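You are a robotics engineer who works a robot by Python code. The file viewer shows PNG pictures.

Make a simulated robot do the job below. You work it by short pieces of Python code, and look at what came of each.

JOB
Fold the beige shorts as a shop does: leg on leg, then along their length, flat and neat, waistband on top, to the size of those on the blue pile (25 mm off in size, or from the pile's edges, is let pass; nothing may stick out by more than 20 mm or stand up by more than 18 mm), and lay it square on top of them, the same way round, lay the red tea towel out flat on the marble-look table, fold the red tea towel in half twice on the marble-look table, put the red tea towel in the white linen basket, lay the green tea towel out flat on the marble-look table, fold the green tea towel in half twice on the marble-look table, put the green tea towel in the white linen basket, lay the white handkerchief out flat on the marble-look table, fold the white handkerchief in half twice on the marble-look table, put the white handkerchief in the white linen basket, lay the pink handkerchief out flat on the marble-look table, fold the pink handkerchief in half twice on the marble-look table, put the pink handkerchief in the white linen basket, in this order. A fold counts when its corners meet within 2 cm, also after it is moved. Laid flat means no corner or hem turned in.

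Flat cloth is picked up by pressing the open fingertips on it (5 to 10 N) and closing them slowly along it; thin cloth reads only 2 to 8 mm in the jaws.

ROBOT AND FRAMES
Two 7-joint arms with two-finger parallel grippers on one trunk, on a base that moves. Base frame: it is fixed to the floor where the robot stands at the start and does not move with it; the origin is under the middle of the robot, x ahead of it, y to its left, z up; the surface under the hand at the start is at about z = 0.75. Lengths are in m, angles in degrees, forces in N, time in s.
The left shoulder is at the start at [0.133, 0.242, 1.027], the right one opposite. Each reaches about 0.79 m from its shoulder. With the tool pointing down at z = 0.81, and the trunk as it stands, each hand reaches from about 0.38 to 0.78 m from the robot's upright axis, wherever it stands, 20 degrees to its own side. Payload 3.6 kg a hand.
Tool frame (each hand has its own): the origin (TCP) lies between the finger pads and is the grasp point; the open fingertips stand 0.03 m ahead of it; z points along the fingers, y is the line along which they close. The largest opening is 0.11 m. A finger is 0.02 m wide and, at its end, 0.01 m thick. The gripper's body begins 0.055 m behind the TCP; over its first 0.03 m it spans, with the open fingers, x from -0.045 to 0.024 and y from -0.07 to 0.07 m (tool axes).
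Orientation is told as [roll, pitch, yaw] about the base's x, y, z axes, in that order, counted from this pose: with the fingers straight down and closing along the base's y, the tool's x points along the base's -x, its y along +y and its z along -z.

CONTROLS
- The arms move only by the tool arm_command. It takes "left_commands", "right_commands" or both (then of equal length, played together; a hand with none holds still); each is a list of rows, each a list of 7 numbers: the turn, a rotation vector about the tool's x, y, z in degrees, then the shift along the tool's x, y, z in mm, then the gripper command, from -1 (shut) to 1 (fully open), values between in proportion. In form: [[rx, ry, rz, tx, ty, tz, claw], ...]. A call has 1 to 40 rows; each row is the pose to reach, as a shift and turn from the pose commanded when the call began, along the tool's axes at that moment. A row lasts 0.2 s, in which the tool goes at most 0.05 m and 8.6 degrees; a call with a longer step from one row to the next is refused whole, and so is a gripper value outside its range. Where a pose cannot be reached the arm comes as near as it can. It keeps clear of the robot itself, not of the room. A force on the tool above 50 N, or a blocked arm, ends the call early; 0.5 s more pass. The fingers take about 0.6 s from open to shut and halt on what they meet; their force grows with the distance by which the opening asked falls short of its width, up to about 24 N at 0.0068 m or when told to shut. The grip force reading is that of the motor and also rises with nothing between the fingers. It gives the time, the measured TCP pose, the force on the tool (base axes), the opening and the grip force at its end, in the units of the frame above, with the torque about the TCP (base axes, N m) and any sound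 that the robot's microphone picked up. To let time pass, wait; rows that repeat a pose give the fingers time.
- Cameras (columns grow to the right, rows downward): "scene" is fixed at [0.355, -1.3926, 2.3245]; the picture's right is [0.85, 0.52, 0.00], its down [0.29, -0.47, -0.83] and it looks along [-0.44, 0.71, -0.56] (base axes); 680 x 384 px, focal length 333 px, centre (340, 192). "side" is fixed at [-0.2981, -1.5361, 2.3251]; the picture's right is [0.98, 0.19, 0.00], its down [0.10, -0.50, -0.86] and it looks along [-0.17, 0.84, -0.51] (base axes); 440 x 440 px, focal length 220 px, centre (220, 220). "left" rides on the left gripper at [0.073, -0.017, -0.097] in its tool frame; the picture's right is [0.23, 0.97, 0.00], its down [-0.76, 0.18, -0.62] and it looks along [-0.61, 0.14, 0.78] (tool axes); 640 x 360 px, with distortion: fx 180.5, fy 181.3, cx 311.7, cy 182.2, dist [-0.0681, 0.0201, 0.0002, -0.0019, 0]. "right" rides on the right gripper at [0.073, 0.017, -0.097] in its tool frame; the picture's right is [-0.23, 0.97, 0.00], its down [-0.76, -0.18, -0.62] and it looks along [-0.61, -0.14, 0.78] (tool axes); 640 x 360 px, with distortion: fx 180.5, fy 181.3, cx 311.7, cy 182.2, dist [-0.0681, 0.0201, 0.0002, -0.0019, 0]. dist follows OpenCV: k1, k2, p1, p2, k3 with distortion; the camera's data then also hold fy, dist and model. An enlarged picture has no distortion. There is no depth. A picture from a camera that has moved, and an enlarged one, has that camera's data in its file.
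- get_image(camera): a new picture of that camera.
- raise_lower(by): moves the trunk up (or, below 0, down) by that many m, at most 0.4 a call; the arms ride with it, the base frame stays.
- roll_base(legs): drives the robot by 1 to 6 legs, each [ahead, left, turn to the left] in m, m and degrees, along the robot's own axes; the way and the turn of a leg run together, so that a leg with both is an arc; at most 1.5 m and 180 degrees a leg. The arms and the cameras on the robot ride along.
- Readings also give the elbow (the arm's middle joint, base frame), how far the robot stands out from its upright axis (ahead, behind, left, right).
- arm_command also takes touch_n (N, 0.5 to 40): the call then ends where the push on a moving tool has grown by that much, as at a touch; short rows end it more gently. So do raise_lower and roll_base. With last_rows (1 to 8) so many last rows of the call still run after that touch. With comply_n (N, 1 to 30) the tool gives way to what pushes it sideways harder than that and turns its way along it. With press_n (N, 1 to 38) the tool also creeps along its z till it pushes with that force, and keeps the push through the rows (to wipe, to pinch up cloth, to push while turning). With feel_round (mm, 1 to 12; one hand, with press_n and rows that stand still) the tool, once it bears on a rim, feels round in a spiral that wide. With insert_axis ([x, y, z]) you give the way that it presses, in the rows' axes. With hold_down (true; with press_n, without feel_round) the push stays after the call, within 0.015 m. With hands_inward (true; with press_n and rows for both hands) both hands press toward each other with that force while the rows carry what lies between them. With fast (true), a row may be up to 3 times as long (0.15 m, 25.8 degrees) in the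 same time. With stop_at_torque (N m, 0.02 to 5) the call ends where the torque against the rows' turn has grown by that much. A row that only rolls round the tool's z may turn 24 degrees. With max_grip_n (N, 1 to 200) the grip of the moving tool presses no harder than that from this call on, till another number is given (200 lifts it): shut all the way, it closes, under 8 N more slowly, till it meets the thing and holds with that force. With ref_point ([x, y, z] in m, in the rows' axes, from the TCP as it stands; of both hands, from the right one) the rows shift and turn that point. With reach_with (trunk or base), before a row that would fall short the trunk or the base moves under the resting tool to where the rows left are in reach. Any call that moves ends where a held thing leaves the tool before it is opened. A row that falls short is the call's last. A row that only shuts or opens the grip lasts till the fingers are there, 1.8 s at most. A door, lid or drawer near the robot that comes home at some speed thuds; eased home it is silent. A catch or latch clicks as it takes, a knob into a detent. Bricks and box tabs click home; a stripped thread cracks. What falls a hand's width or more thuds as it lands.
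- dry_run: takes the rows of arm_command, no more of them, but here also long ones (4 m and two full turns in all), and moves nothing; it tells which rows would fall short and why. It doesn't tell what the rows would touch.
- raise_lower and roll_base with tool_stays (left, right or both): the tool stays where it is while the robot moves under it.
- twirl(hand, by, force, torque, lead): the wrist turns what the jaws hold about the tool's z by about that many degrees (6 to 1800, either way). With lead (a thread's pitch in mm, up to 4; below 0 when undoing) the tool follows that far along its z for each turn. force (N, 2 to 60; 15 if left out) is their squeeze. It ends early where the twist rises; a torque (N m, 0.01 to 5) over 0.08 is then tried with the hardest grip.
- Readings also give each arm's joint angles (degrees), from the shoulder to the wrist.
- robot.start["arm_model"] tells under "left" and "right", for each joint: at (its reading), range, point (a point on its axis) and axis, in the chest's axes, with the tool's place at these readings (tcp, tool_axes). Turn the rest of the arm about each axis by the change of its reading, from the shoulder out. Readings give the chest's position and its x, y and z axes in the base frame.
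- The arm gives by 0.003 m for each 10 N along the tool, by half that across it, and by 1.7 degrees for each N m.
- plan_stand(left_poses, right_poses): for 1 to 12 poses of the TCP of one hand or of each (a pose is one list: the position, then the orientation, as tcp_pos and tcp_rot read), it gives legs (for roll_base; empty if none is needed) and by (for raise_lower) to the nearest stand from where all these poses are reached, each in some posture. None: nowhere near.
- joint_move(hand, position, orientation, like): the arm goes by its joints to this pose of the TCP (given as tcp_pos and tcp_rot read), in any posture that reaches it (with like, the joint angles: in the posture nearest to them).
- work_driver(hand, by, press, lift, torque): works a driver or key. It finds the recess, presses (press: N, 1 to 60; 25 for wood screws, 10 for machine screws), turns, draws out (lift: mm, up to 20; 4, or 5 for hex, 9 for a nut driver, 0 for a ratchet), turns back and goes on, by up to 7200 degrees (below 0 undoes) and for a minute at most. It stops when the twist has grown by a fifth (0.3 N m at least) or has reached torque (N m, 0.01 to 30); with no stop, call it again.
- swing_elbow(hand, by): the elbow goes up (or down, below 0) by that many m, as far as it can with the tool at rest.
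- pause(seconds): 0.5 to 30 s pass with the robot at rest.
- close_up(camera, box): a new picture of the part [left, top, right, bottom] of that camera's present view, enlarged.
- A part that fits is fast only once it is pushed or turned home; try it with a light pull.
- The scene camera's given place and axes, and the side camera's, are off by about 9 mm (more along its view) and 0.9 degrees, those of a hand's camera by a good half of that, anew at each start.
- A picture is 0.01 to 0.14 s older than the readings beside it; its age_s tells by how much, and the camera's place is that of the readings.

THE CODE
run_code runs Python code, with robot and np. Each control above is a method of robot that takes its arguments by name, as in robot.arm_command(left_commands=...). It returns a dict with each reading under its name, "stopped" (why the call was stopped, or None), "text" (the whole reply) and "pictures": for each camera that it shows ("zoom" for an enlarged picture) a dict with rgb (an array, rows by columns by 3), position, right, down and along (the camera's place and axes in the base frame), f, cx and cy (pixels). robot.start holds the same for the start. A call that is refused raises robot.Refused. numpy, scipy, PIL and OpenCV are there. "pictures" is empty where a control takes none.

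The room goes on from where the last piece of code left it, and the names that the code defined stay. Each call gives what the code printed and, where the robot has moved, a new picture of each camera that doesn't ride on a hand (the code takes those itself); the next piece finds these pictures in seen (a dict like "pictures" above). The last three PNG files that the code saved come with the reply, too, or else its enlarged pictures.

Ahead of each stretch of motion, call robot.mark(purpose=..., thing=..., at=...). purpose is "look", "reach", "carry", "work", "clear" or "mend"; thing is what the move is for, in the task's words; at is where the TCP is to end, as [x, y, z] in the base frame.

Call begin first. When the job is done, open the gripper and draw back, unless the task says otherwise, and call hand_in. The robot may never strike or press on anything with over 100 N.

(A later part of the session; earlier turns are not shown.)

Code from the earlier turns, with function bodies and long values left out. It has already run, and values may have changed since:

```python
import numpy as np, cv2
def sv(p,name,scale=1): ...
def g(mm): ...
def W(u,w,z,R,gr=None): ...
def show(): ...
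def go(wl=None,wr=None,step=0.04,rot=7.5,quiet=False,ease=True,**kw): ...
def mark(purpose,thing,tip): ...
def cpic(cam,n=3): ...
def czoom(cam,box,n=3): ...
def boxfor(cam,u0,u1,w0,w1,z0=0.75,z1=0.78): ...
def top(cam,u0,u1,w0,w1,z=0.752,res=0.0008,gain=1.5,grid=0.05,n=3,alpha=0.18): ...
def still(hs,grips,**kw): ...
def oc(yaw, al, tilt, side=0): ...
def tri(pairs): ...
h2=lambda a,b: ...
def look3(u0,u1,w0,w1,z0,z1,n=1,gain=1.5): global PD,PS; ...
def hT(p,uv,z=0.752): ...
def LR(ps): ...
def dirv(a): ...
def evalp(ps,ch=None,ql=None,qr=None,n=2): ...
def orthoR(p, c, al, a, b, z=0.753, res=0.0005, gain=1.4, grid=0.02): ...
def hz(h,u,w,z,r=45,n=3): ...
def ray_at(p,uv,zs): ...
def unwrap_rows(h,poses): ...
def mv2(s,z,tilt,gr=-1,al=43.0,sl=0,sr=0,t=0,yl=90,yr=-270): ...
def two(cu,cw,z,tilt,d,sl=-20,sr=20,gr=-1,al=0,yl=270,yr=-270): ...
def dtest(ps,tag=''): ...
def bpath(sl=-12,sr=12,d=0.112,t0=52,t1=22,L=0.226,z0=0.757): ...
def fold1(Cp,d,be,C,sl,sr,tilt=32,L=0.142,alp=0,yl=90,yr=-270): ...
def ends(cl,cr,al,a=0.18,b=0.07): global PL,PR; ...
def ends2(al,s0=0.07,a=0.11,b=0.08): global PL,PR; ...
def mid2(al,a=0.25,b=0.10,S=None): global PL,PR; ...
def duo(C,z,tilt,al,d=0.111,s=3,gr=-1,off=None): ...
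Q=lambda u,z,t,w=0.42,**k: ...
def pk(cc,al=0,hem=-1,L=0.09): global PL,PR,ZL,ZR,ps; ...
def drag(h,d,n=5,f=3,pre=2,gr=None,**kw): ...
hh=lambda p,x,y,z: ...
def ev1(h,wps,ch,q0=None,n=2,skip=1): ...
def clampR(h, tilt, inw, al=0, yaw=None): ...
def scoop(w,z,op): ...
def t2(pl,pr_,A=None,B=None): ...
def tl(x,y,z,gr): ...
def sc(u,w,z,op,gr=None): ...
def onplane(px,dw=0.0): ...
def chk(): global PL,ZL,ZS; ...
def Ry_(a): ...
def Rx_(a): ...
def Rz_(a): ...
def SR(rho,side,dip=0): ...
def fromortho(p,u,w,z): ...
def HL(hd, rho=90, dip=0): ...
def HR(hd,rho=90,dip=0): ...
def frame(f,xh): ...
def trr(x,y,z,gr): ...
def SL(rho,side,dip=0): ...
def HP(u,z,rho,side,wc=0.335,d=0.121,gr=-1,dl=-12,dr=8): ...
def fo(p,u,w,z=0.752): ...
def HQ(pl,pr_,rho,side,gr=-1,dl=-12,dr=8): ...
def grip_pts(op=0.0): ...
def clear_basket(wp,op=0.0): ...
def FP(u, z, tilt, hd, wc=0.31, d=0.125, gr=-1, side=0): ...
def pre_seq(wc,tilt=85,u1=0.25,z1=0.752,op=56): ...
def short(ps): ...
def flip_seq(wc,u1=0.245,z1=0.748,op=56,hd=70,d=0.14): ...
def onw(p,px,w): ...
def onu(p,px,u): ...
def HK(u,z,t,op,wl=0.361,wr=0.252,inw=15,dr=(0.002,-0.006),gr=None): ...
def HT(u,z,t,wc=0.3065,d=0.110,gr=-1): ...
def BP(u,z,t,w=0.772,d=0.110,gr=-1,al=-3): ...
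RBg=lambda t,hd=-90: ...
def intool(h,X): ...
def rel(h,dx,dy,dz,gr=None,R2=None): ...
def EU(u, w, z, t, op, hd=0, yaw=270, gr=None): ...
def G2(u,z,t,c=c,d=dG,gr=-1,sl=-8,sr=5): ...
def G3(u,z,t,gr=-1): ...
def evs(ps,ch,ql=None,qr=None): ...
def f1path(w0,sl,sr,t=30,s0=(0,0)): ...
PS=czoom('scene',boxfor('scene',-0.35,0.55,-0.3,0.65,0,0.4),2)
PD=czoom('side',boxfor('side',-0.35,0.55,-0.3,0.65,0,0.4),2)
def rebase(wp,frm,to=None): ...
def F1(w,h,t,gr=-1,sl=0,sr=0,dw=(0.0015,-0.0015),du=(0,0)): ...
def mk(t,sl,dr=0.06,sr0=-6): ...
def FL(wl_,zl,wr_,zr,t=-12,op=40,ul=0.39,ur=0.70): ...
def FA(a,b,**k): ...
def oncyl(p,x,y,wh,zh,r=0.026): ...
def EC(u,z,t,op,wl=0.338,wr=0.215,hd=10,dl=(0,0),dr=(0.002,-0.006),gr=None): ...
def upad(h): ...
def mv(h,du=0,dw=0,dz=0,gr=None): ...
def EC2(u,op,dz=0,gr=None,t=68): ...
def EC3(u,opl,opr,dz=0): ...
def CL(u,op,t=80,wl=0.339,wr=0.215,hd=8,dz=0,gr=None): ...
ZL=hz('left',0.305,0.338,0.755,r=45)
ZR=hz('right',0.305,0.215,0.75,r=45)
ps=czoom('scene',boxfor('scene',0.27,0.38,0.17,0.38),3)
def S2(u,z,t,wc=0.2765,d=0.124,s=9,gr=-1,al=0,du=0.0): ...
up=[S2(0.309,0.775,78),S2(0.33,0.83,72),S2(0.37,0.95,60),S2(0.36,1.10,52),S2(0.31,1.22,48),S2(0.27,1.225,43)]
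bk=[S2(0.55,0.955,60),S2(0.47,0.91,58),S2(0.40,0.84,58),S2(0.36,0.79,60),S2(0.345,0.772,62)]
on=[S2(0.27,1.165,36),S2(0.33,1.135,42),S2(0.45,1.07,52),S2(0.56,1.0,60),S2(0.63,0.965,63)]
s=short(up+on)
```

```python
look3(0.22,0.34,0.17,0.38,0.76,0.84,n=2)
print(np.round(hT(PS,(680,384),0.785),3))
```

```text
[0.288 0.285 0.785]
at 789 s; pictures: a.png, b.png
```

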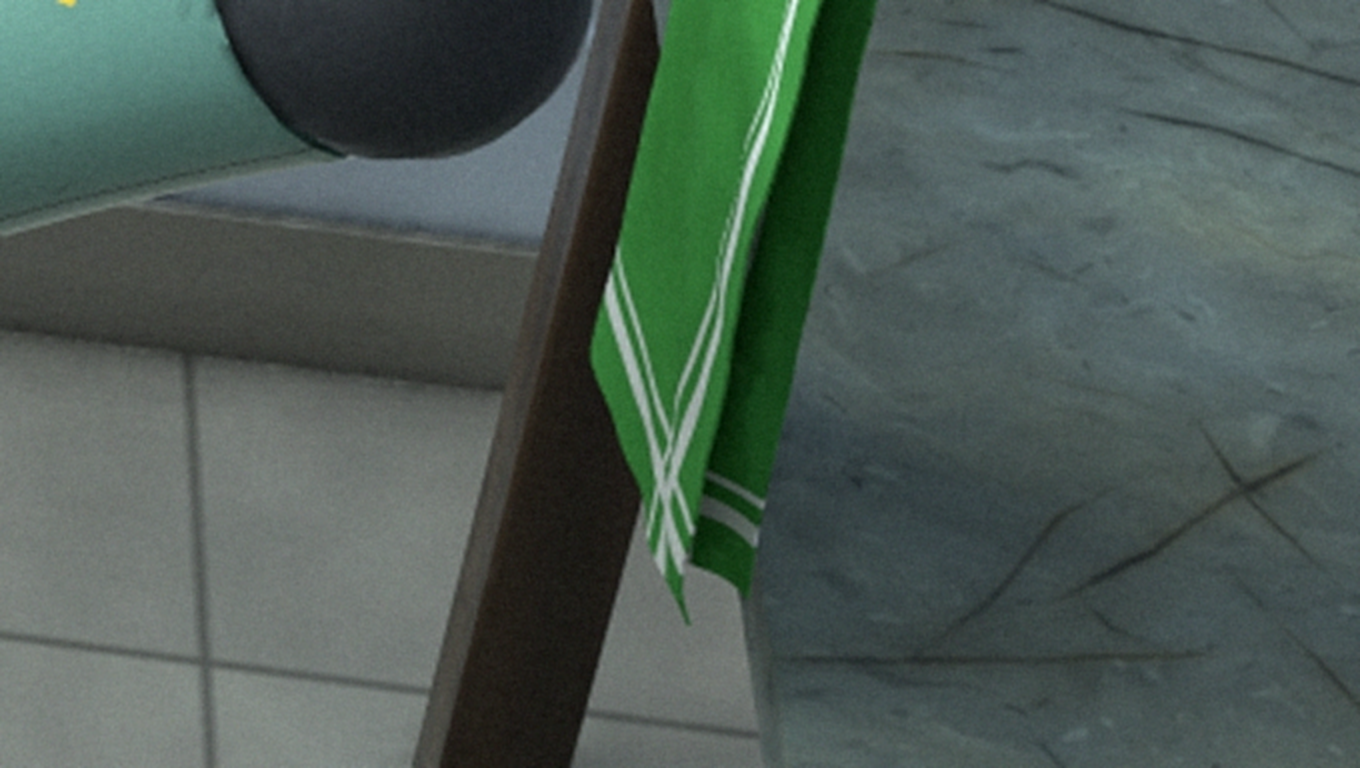

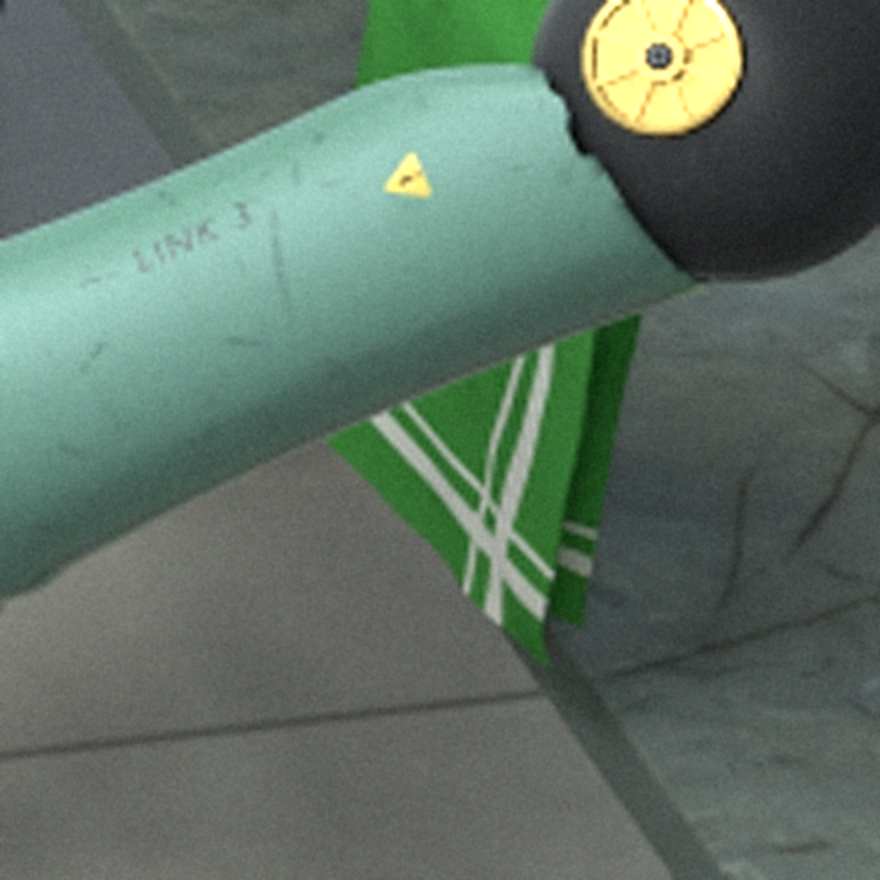

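```python
a,e=tri([(PS,h2(750,598)),(PD,h2(585,626))]); print('far corner',a,e)
b,e=tri([(PS,h2(689,625)),(PD,h2(548,667))]); print('near corner',b,e)
print('hinge',np.round(hT(PS,(693,563),a[2]),4),'tube',np.round(hT(PS,(590,358),a[2]),4))
PR=cpic('right',1); sv(np.clip(PR['rgb']*1.7,0,255),'a.png',2)
```

```text
far corner [0.3027 0.1969 0.7811] [0.2 0.2]
near corner [0.2839 0.1833 0.7791] [0. 0.]
hinge [0.2867 0.2085 0.7811] tube [0.2622 0.2959 0.7811]
at 789 s; pictures: a.png
```

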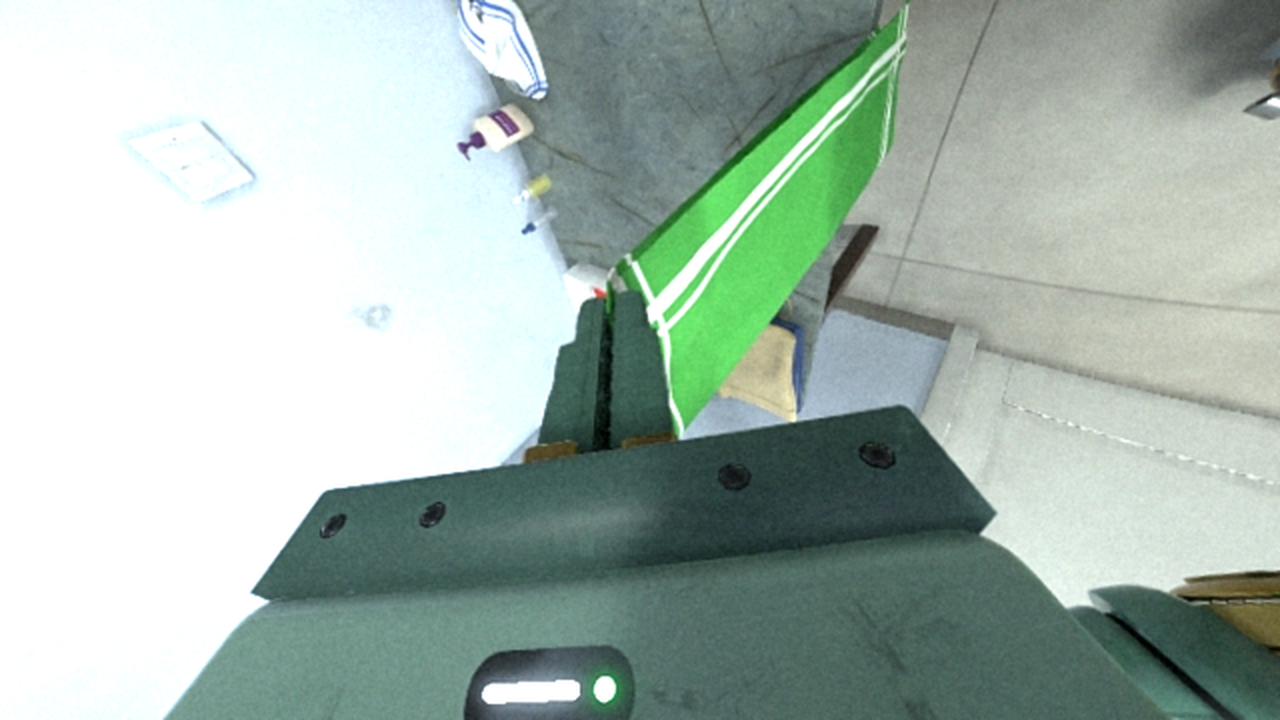

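```python
on=[S2(0.262,1.215,41),S2(0.264,1.16,34),S2(0.33,1.13,42),S2(0.45,1.065,52),S2(0.56,0.995,60),S2(0.63,0.965,63)]
s=short(on); print(s)
if s[1]=='--':
    r=go(*LR(on),step=0.025)
    sv(top('scene',0.26,0.70,0.1,0.45,res=0.0005,gain=1.5),'a.png',1.2)
    PL=cpic('left',3); PR=cpic('right',3); cc=np.array([0.43,0.27])
    sv(np.hstack([orthoR(PL,cc,0,0.15,0.11,z=0.759,res=0.0004),orthoR(PR,cc,0,0.15,0.11,z=0.753,res=0.0004)]),'b.png',1.2)
    PS=czoom('side',boxfor('side',0.28,0.68,0.15,0.4,0.75,0.98),2); sv(np.clip(PS['rgb']*1.6,0,255),'c.png',2)
```

```text
(14, '--', 'every row is in reach')
  >> left joints allow a turn about the tool's z of: [160.0, -240.0] | right joints allow a turn about the tool's z of: [240.0, -150.0]
left tip [0.629  0.3394 0.9674] rot [63.0, -3.8, -77.8] F [0.7, -0.2, -2.1] w 0.0027 gf 24.2 elb [0.202 0.54  1.028] q [107.5, 9.3, -77.8, 51.5, 56.6, -54.8, -26.2]
right tip [0.6313 0.2168 0.9626] rot [-63.3, -4.2, 118.1] F [-0.5, 0.9, -1.1] w 0.0027 gf 24.3 elb [0.203 0.02  1.006] q [102.5, 7.3, -66.9, 50.7, 50.1, -57.4, -30.1]
t 793.6 base [-0.242  0.275] 0.2 chest [-0.128  0.274  1.034] stopped None
at 795 s; pictures: scene, side, a.png, b.png, c.png
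```

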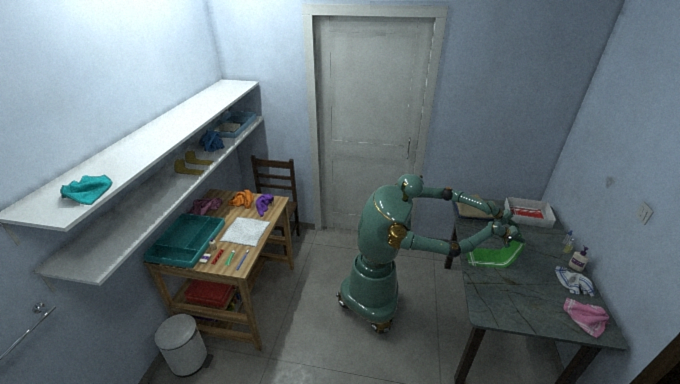

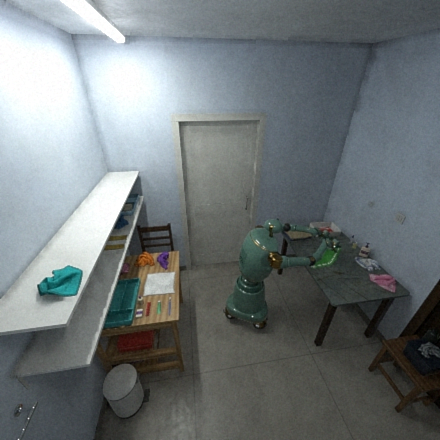

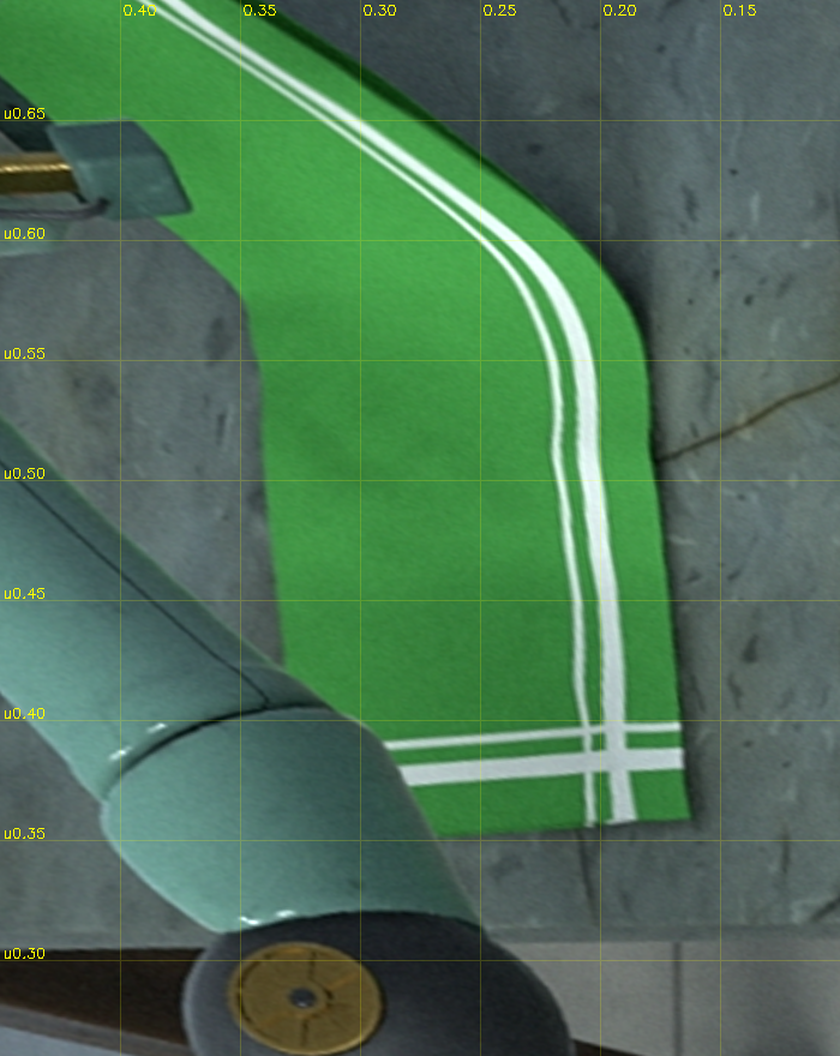

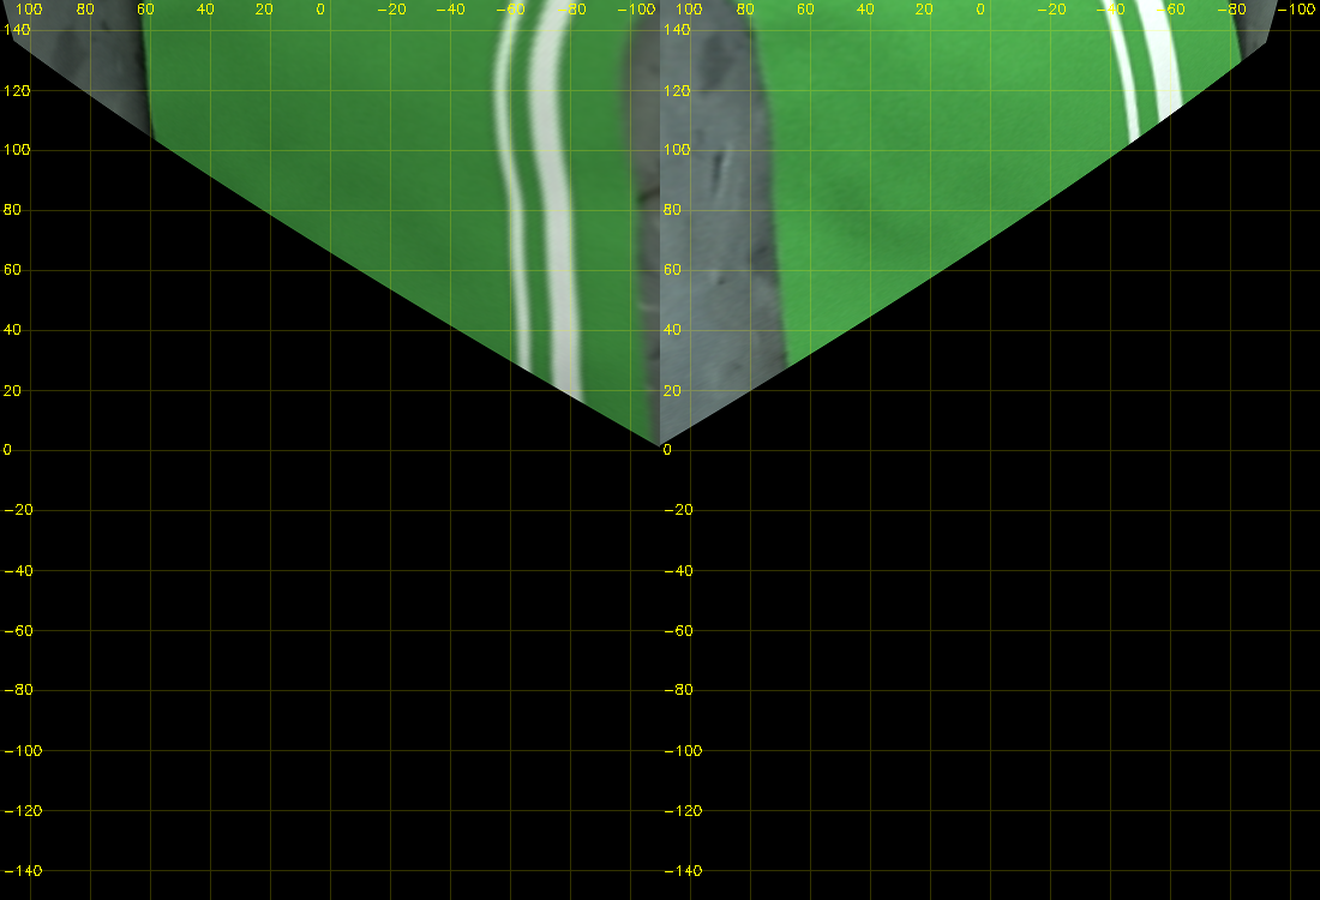

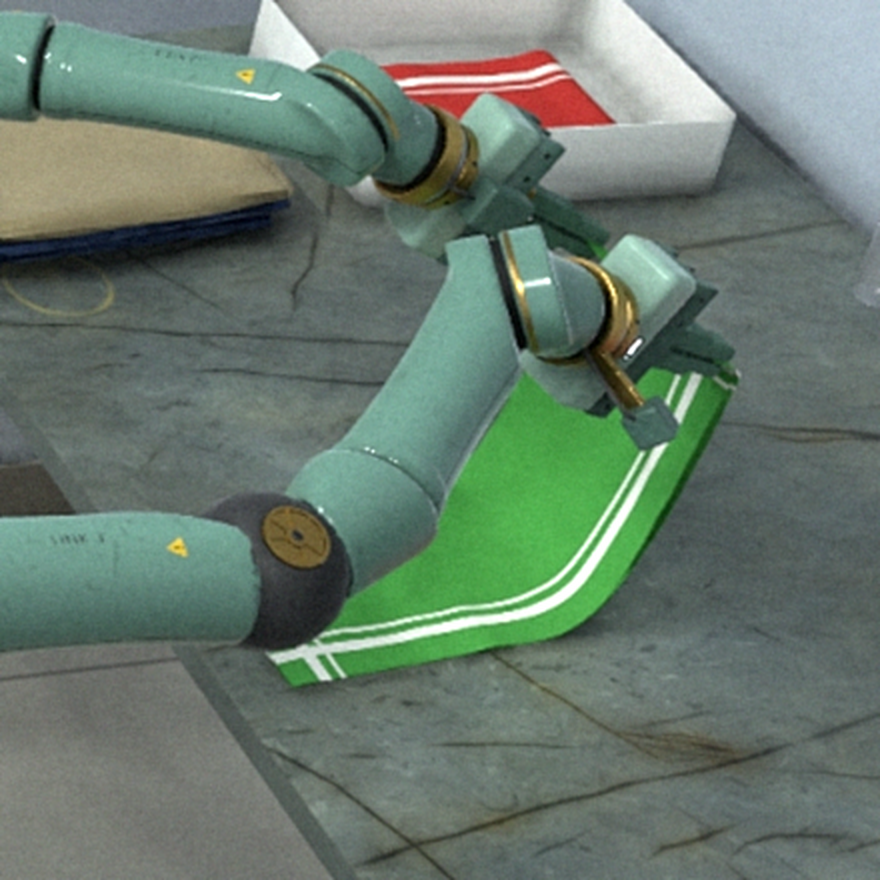

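```python
def S3(C,al,s,h,t,d=0.124,sd=9,gr=-1,dl=(0,0),dr=(0,0)):
    c=np.array(C)+dirv(al)*s; n=dirv(al+90)
    a=c+n*d/2+np.array([-0.001,0])+np.array(dl); b=c-n*d/2+np.array([0.001,0])+np.array(dr)
    return (W(*a,0.756+h,oc(270,al,t,-sd),gr),W(*b,0.750+h,oc(-270,al,t,sd),gr))
C=(0.366,0.243); al=4.6
bk=[S3((0.366,0.25),3,0.225,0.208,60),S3(C,al,0.158,0.19,56),S3(C,al,0.108,0.148,53),S3(C,al,0.062,0.095,50),S3(C,al,0.033,0.058,48)]
s=short(bk+[S3(C,al,0,0.015,50),S3(C,al,-0.04,0.03,50)]); print(s)
if s[1]=='--':
    r=go(*LR(bk),step=0.022)
    PL=cpic('left',3); PR=cpic('right',3); cc=np.array([0.45,0.25])
    sv(np.hstack([orthoR(PL,cc,0,0.15,0.11,z=0.759,res=0.0004),orthoR(PR,cc,0,0.15,0.11,z=0.753,res=0.0004)]),'a.png',1.2)
    ZL=hz('left',0.35,0.315,0.76,r=40); ZR=hz('right',0.362,0.175,0.755,r=40)
    sv(np.clip(np.vstack([ZL['rgb'],ZR['rgb']])*1.9,0,255),'b.png',1.5)
    sv(top('scene',0.26,0.70,0.1,0.45,res=0.0005,gain=1.5),'c.png',1.0)
```

```text
(11, '--', 'every row is in reach')
  >> left joints allow a turn about the tool's z of: [240.0, -210.0] | right joints allow a turn about the tool's z of: [230.0, -220.0]
left tip [0.3937 0.3077 0.8129] rot [48.4, -6.1, -72.4] F [0.3, 0.8, -1.5] w 0.0027 gf 24.6 elb [0.177 0.615 0.953] q [93.5, 23.4, -86.2, 109.5, 58.9, -98.8, 28.1]
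right tip [0.4049 0.1832 0.8084] rot [-48.4, -6.0, 121.4] F [-0.2, 0.0, -1.0] w 0.0027 gf 23.7 elb [ 0.134 -0.128  0.913] q [81.2, 36.1, -71.4, 113.7, 54.9, -86.1, 1.7]
t 797.9 base [-0.242  0.275] 0.2 chest [-0.129  0.274  1.034] stopped None
at 798 s; pictures: scene, side, a.png, b.png, c.png
```

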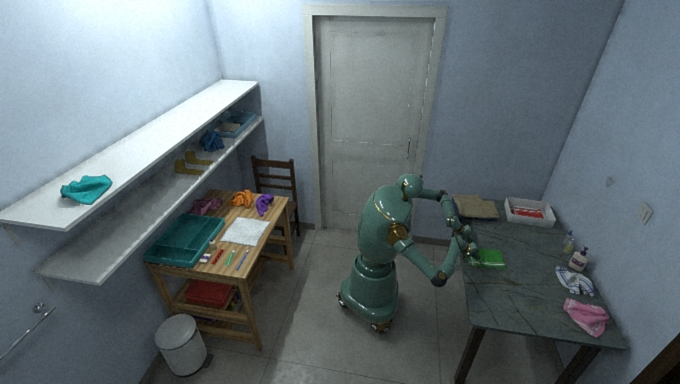

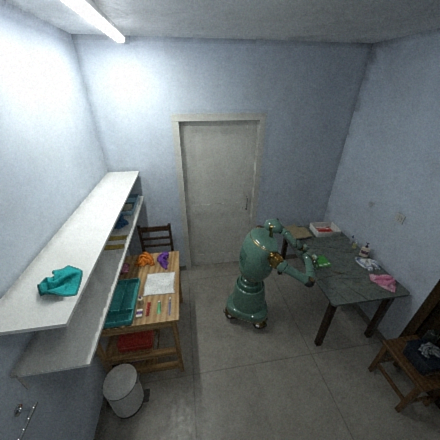

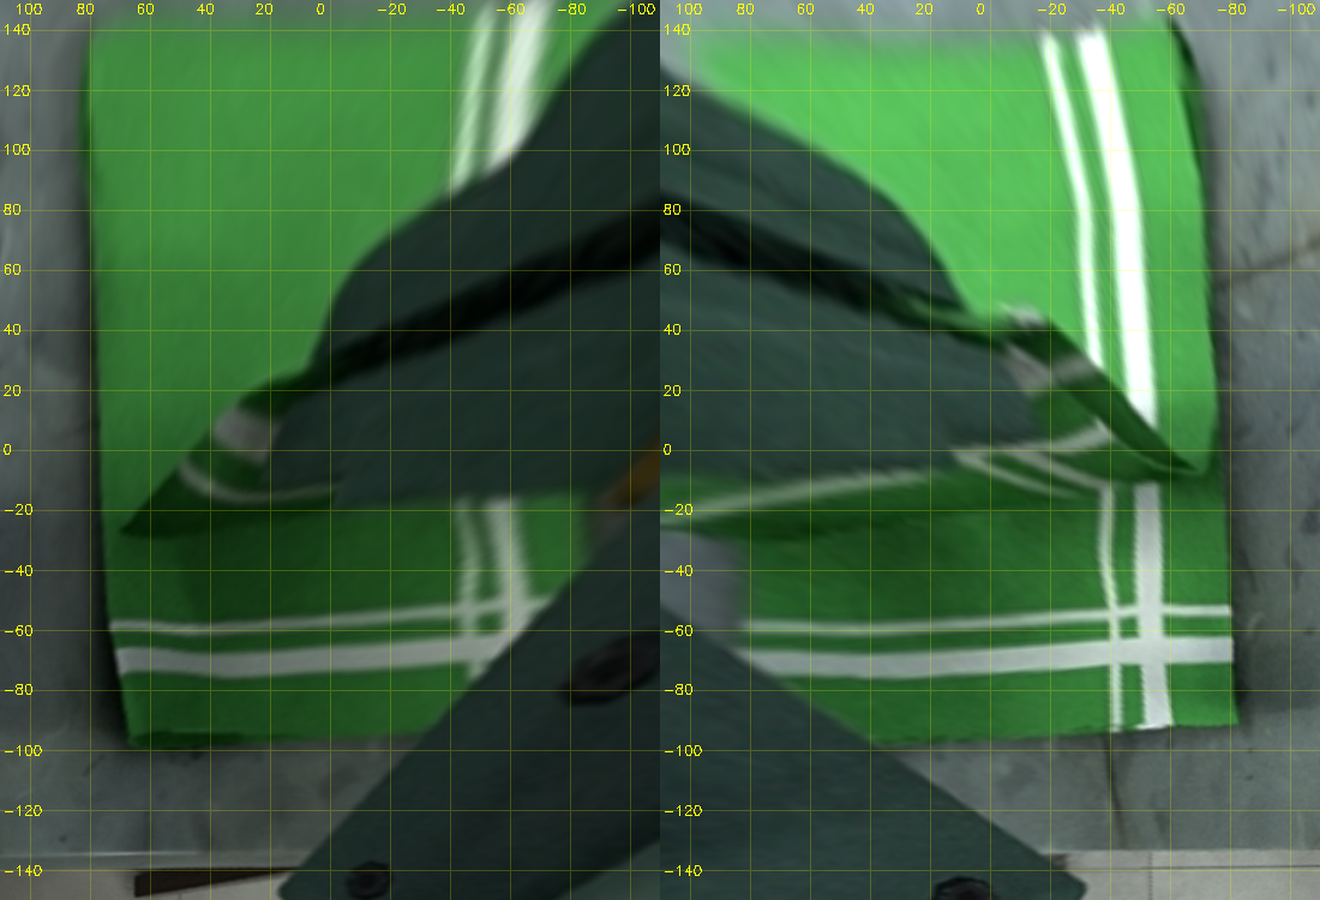

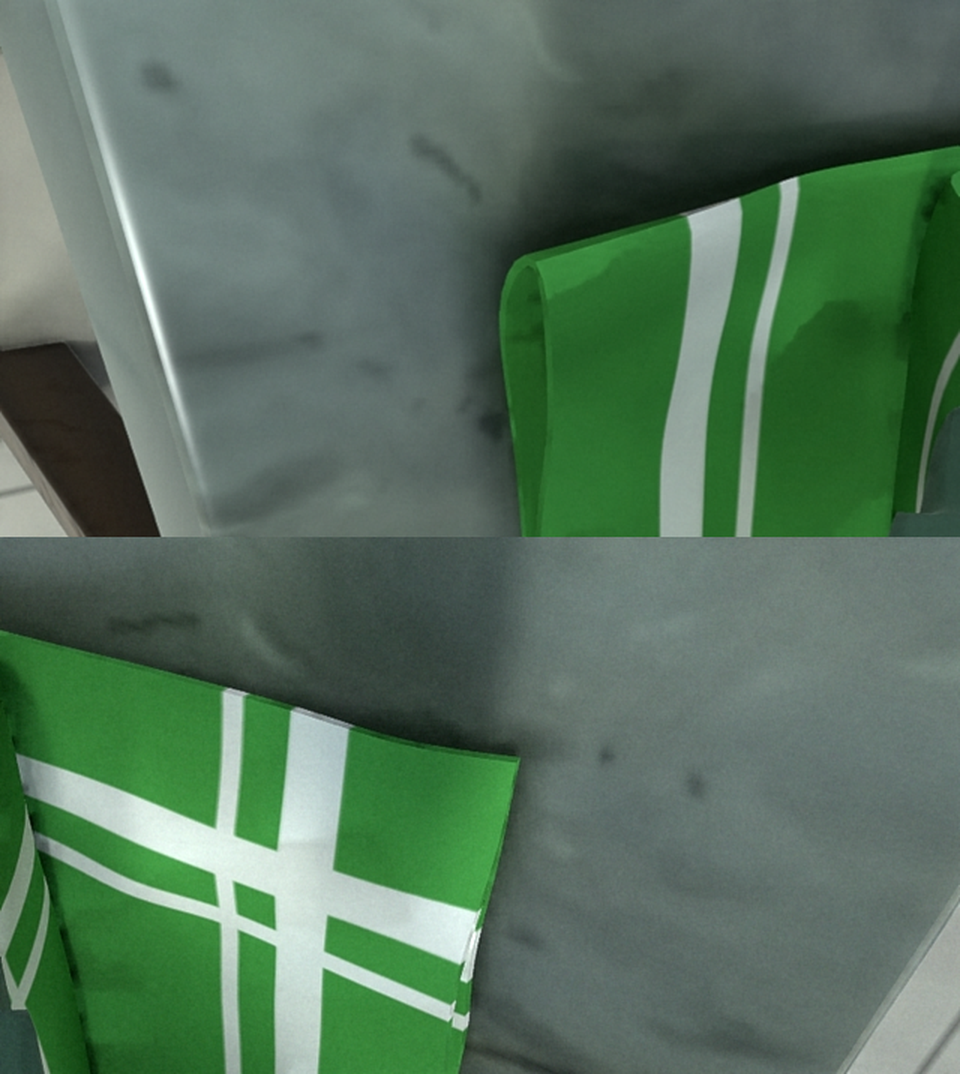

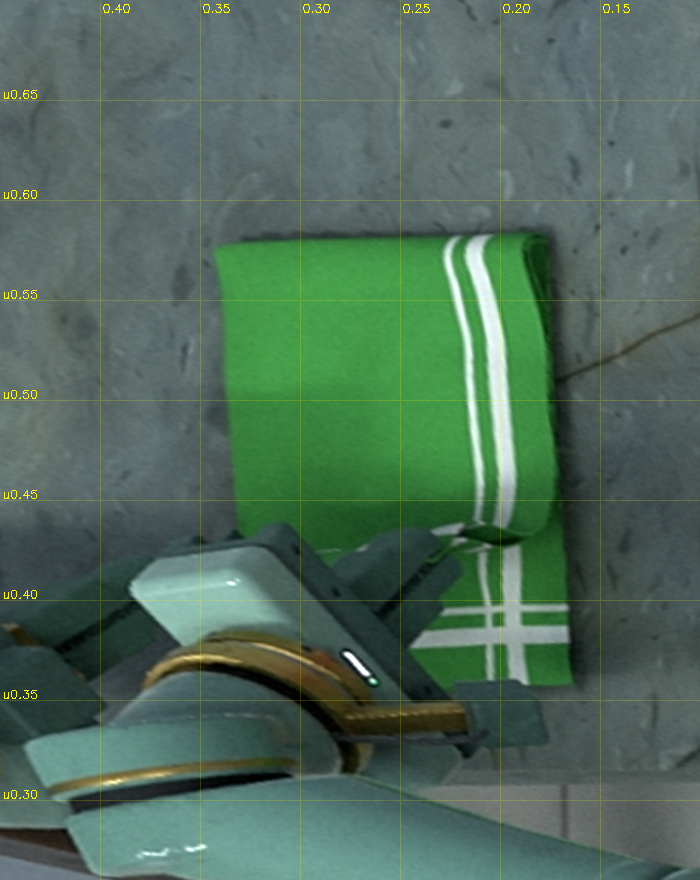

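```python
ZR=hz('right',0.36,0.185,0.754,r=20); sv(np.clip(ZR['rgb']*2.6,0,255),'a.png',2)
ps=czoom('scene',boxfor('scene',0.34,0.45,0.15,0.21,0.75,0.76),5); sv(np.clip(ps['rgb']*2.0,0,255),'b.png',2)
ps2=czoom('scene',boxfor('scene',0.48,0.6,0.15,0.21,0.75,0.77),5); sv(np.clip(ps2['rgb']*2.0,0,255),'c.png',2)
```

```text
at 798 s; pictures: a.png, b.png, c.png
```

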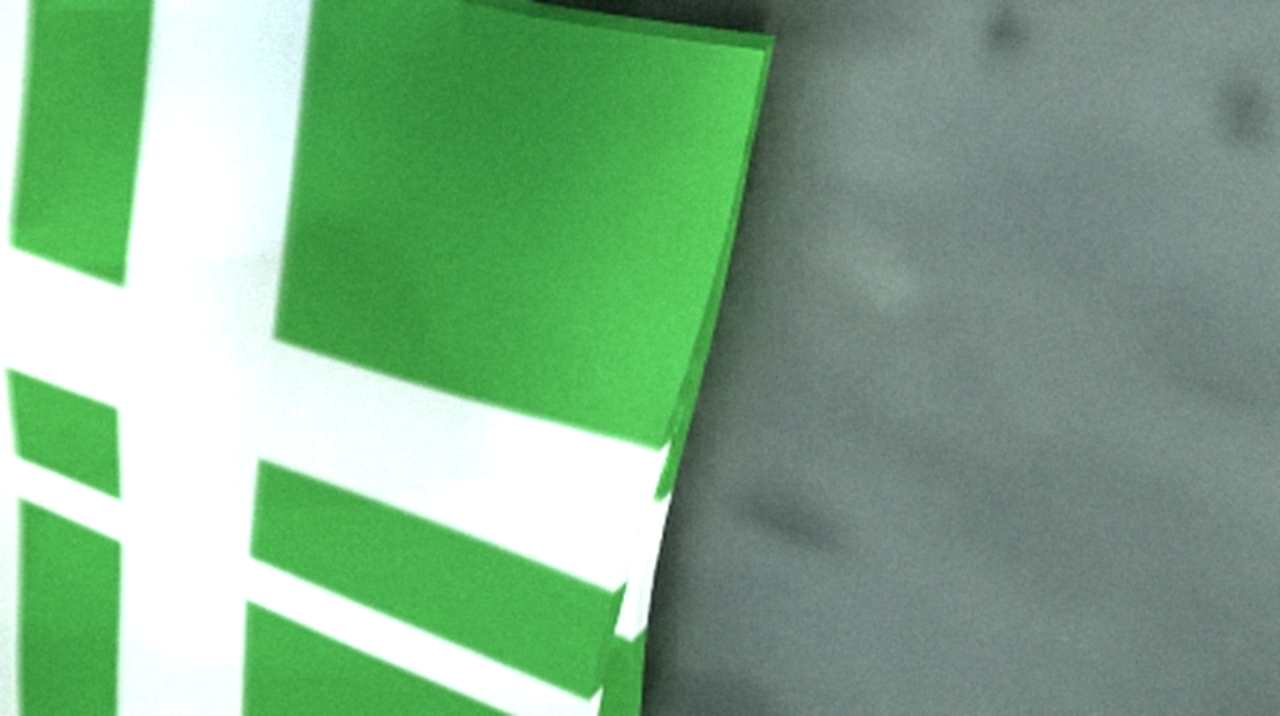

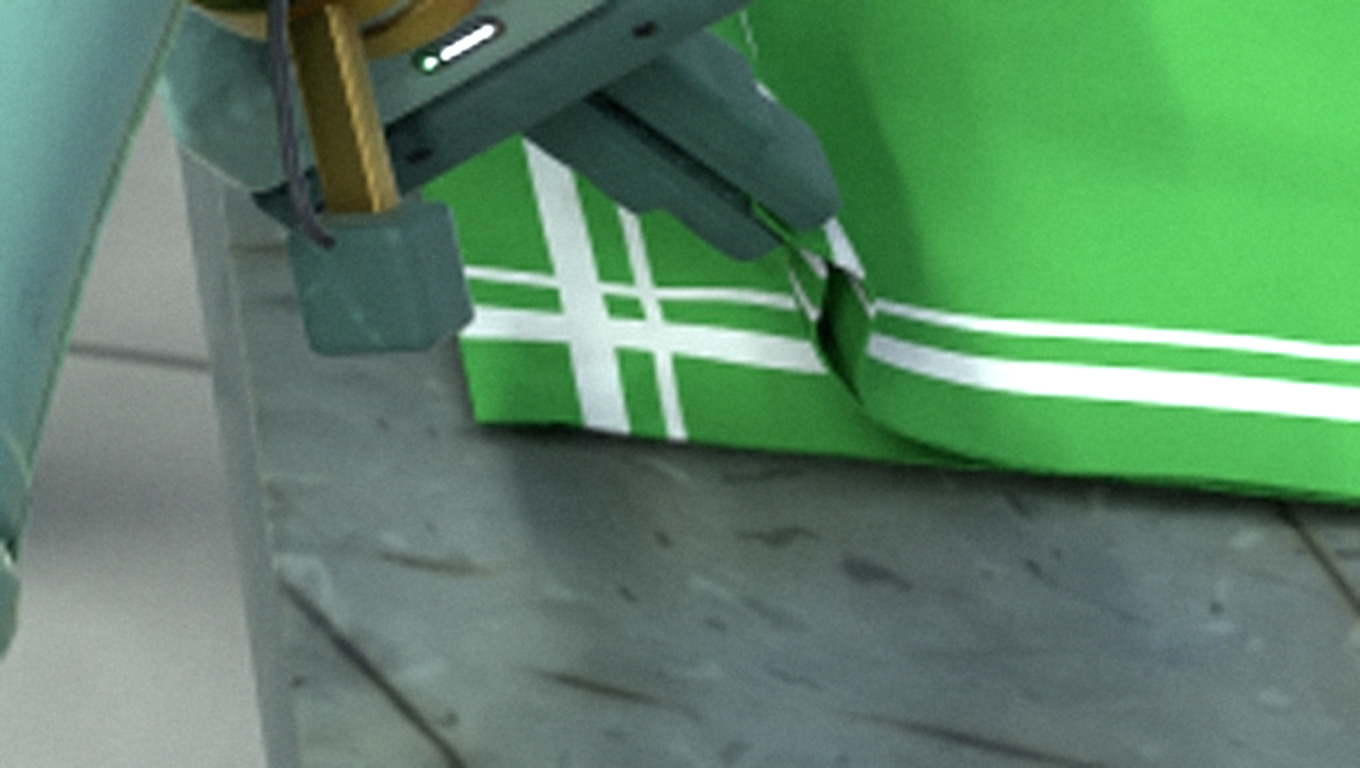

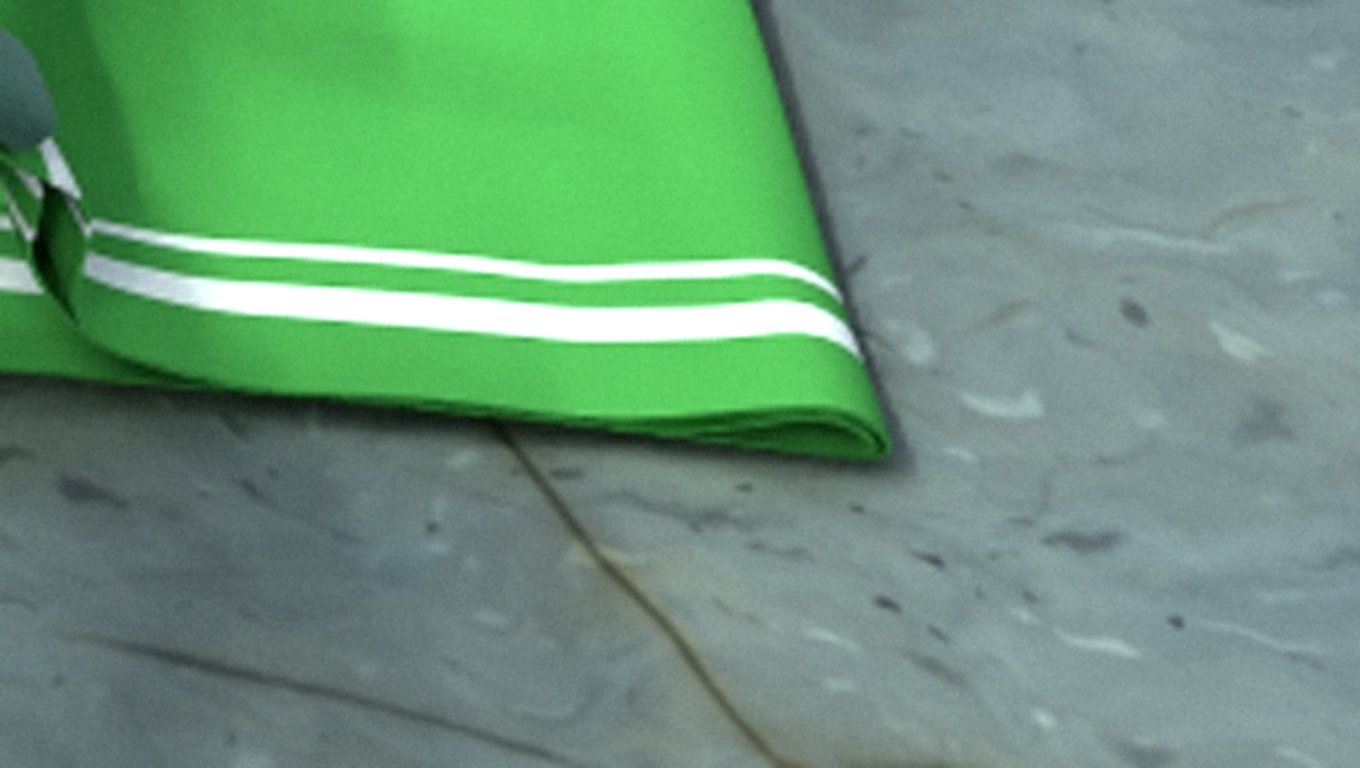

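```python
k=dict(dl=(0.003,0.002),dr=(-0.001,0.001))
lay=[S3(C,al,0.016,0.036,46,**k),S3(C,al,0.004,0.018,46,**k)]
out=[S3(C,al,-0.008,0.022,47,gr=g(14),**k),S3(C,al,-0.028,0.032,50,gr=g(16),**k),S3(C,al,-0.055,0.06,54,gr=g(30),**k)]
print(short(lay+out)[:2])
r=go(*LR(lay),step=0.012,quiet=True)
mark('clear','green tea towel',(0.31,0.24,0.81))
r=still(['left','right'],[g(13.5)])
r=go(*LR(out),step=0.014)
PL=cpic('left',3); PR=cpic('right',3); cc=np.array([0.46,0.25])
sv(np.hstack([orthoR(PL,cc,0,0.15,0.11,z=0.759,res=0.0004),orthoR(PR,cc,0,0.15,0.11,z=0.753,res=0.0004)]),'a.png',1.2)
ZL=hz('left',0.355,0.31,0.76,r=28); ZR=hz('right',0.362,0.178,0.755,r=28)
sv(np.clip(np.vstack([ZL['rgb'],ZR['rgb']])*1.9,0,255),'b.png',1.5)
sv(top('scene',0.26,0.70,0.1,0.45,res=0.0005,gain=1.5),'c.png',1.0)
```

```text
(5, '--')
  >> left joints allow a turn about the tool's z of: [240.0, -200.0] | right joints allow a turn about the tool's z of: [230.0, -230.0]
  >> left_mean force: [0.2, 0.76, -1.58] | right_mean force: [0.18, 0.04, -0.89] | left joints allow a turn about the tool's z of: [240.0, -200.0] | right joints allow a turn about the tool's z of: [230.0, -230.0]
  >> left joints allow a turn about the tool's z of: [270.0, -200.0] | right joints allow a turn about the tool's z of: [210.0, -240.0]
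left tip [0.3088 0.3024 0.8164] rot [54.6, -5.0, -72.8] F [0.2, 0.9, -1.9] w 0.0307 gf 0.0 elb [0.169 0.609 0.926] q [88.3, 22.3, -89.3, 126.9, 58.3, -122.8, 48.2]
right tip [0.3158 0.1769 0.8104] rot [-54.4, -5.7, 121.7] F [0.1, 0.1, -1.1] w 0.0307 gf 0.0 elb [ 0.1   -0.154  0.891] q [73.2, 41.9, -73.5, 135.0, 44.8, -98.6, 16.4]
t 802.6 base [-0.242  0.275] 0.2 chest [-0.129  0.274  1.035] stopped None
at 803 s; pictures: scene, side, a.png, b.png, c.png
```

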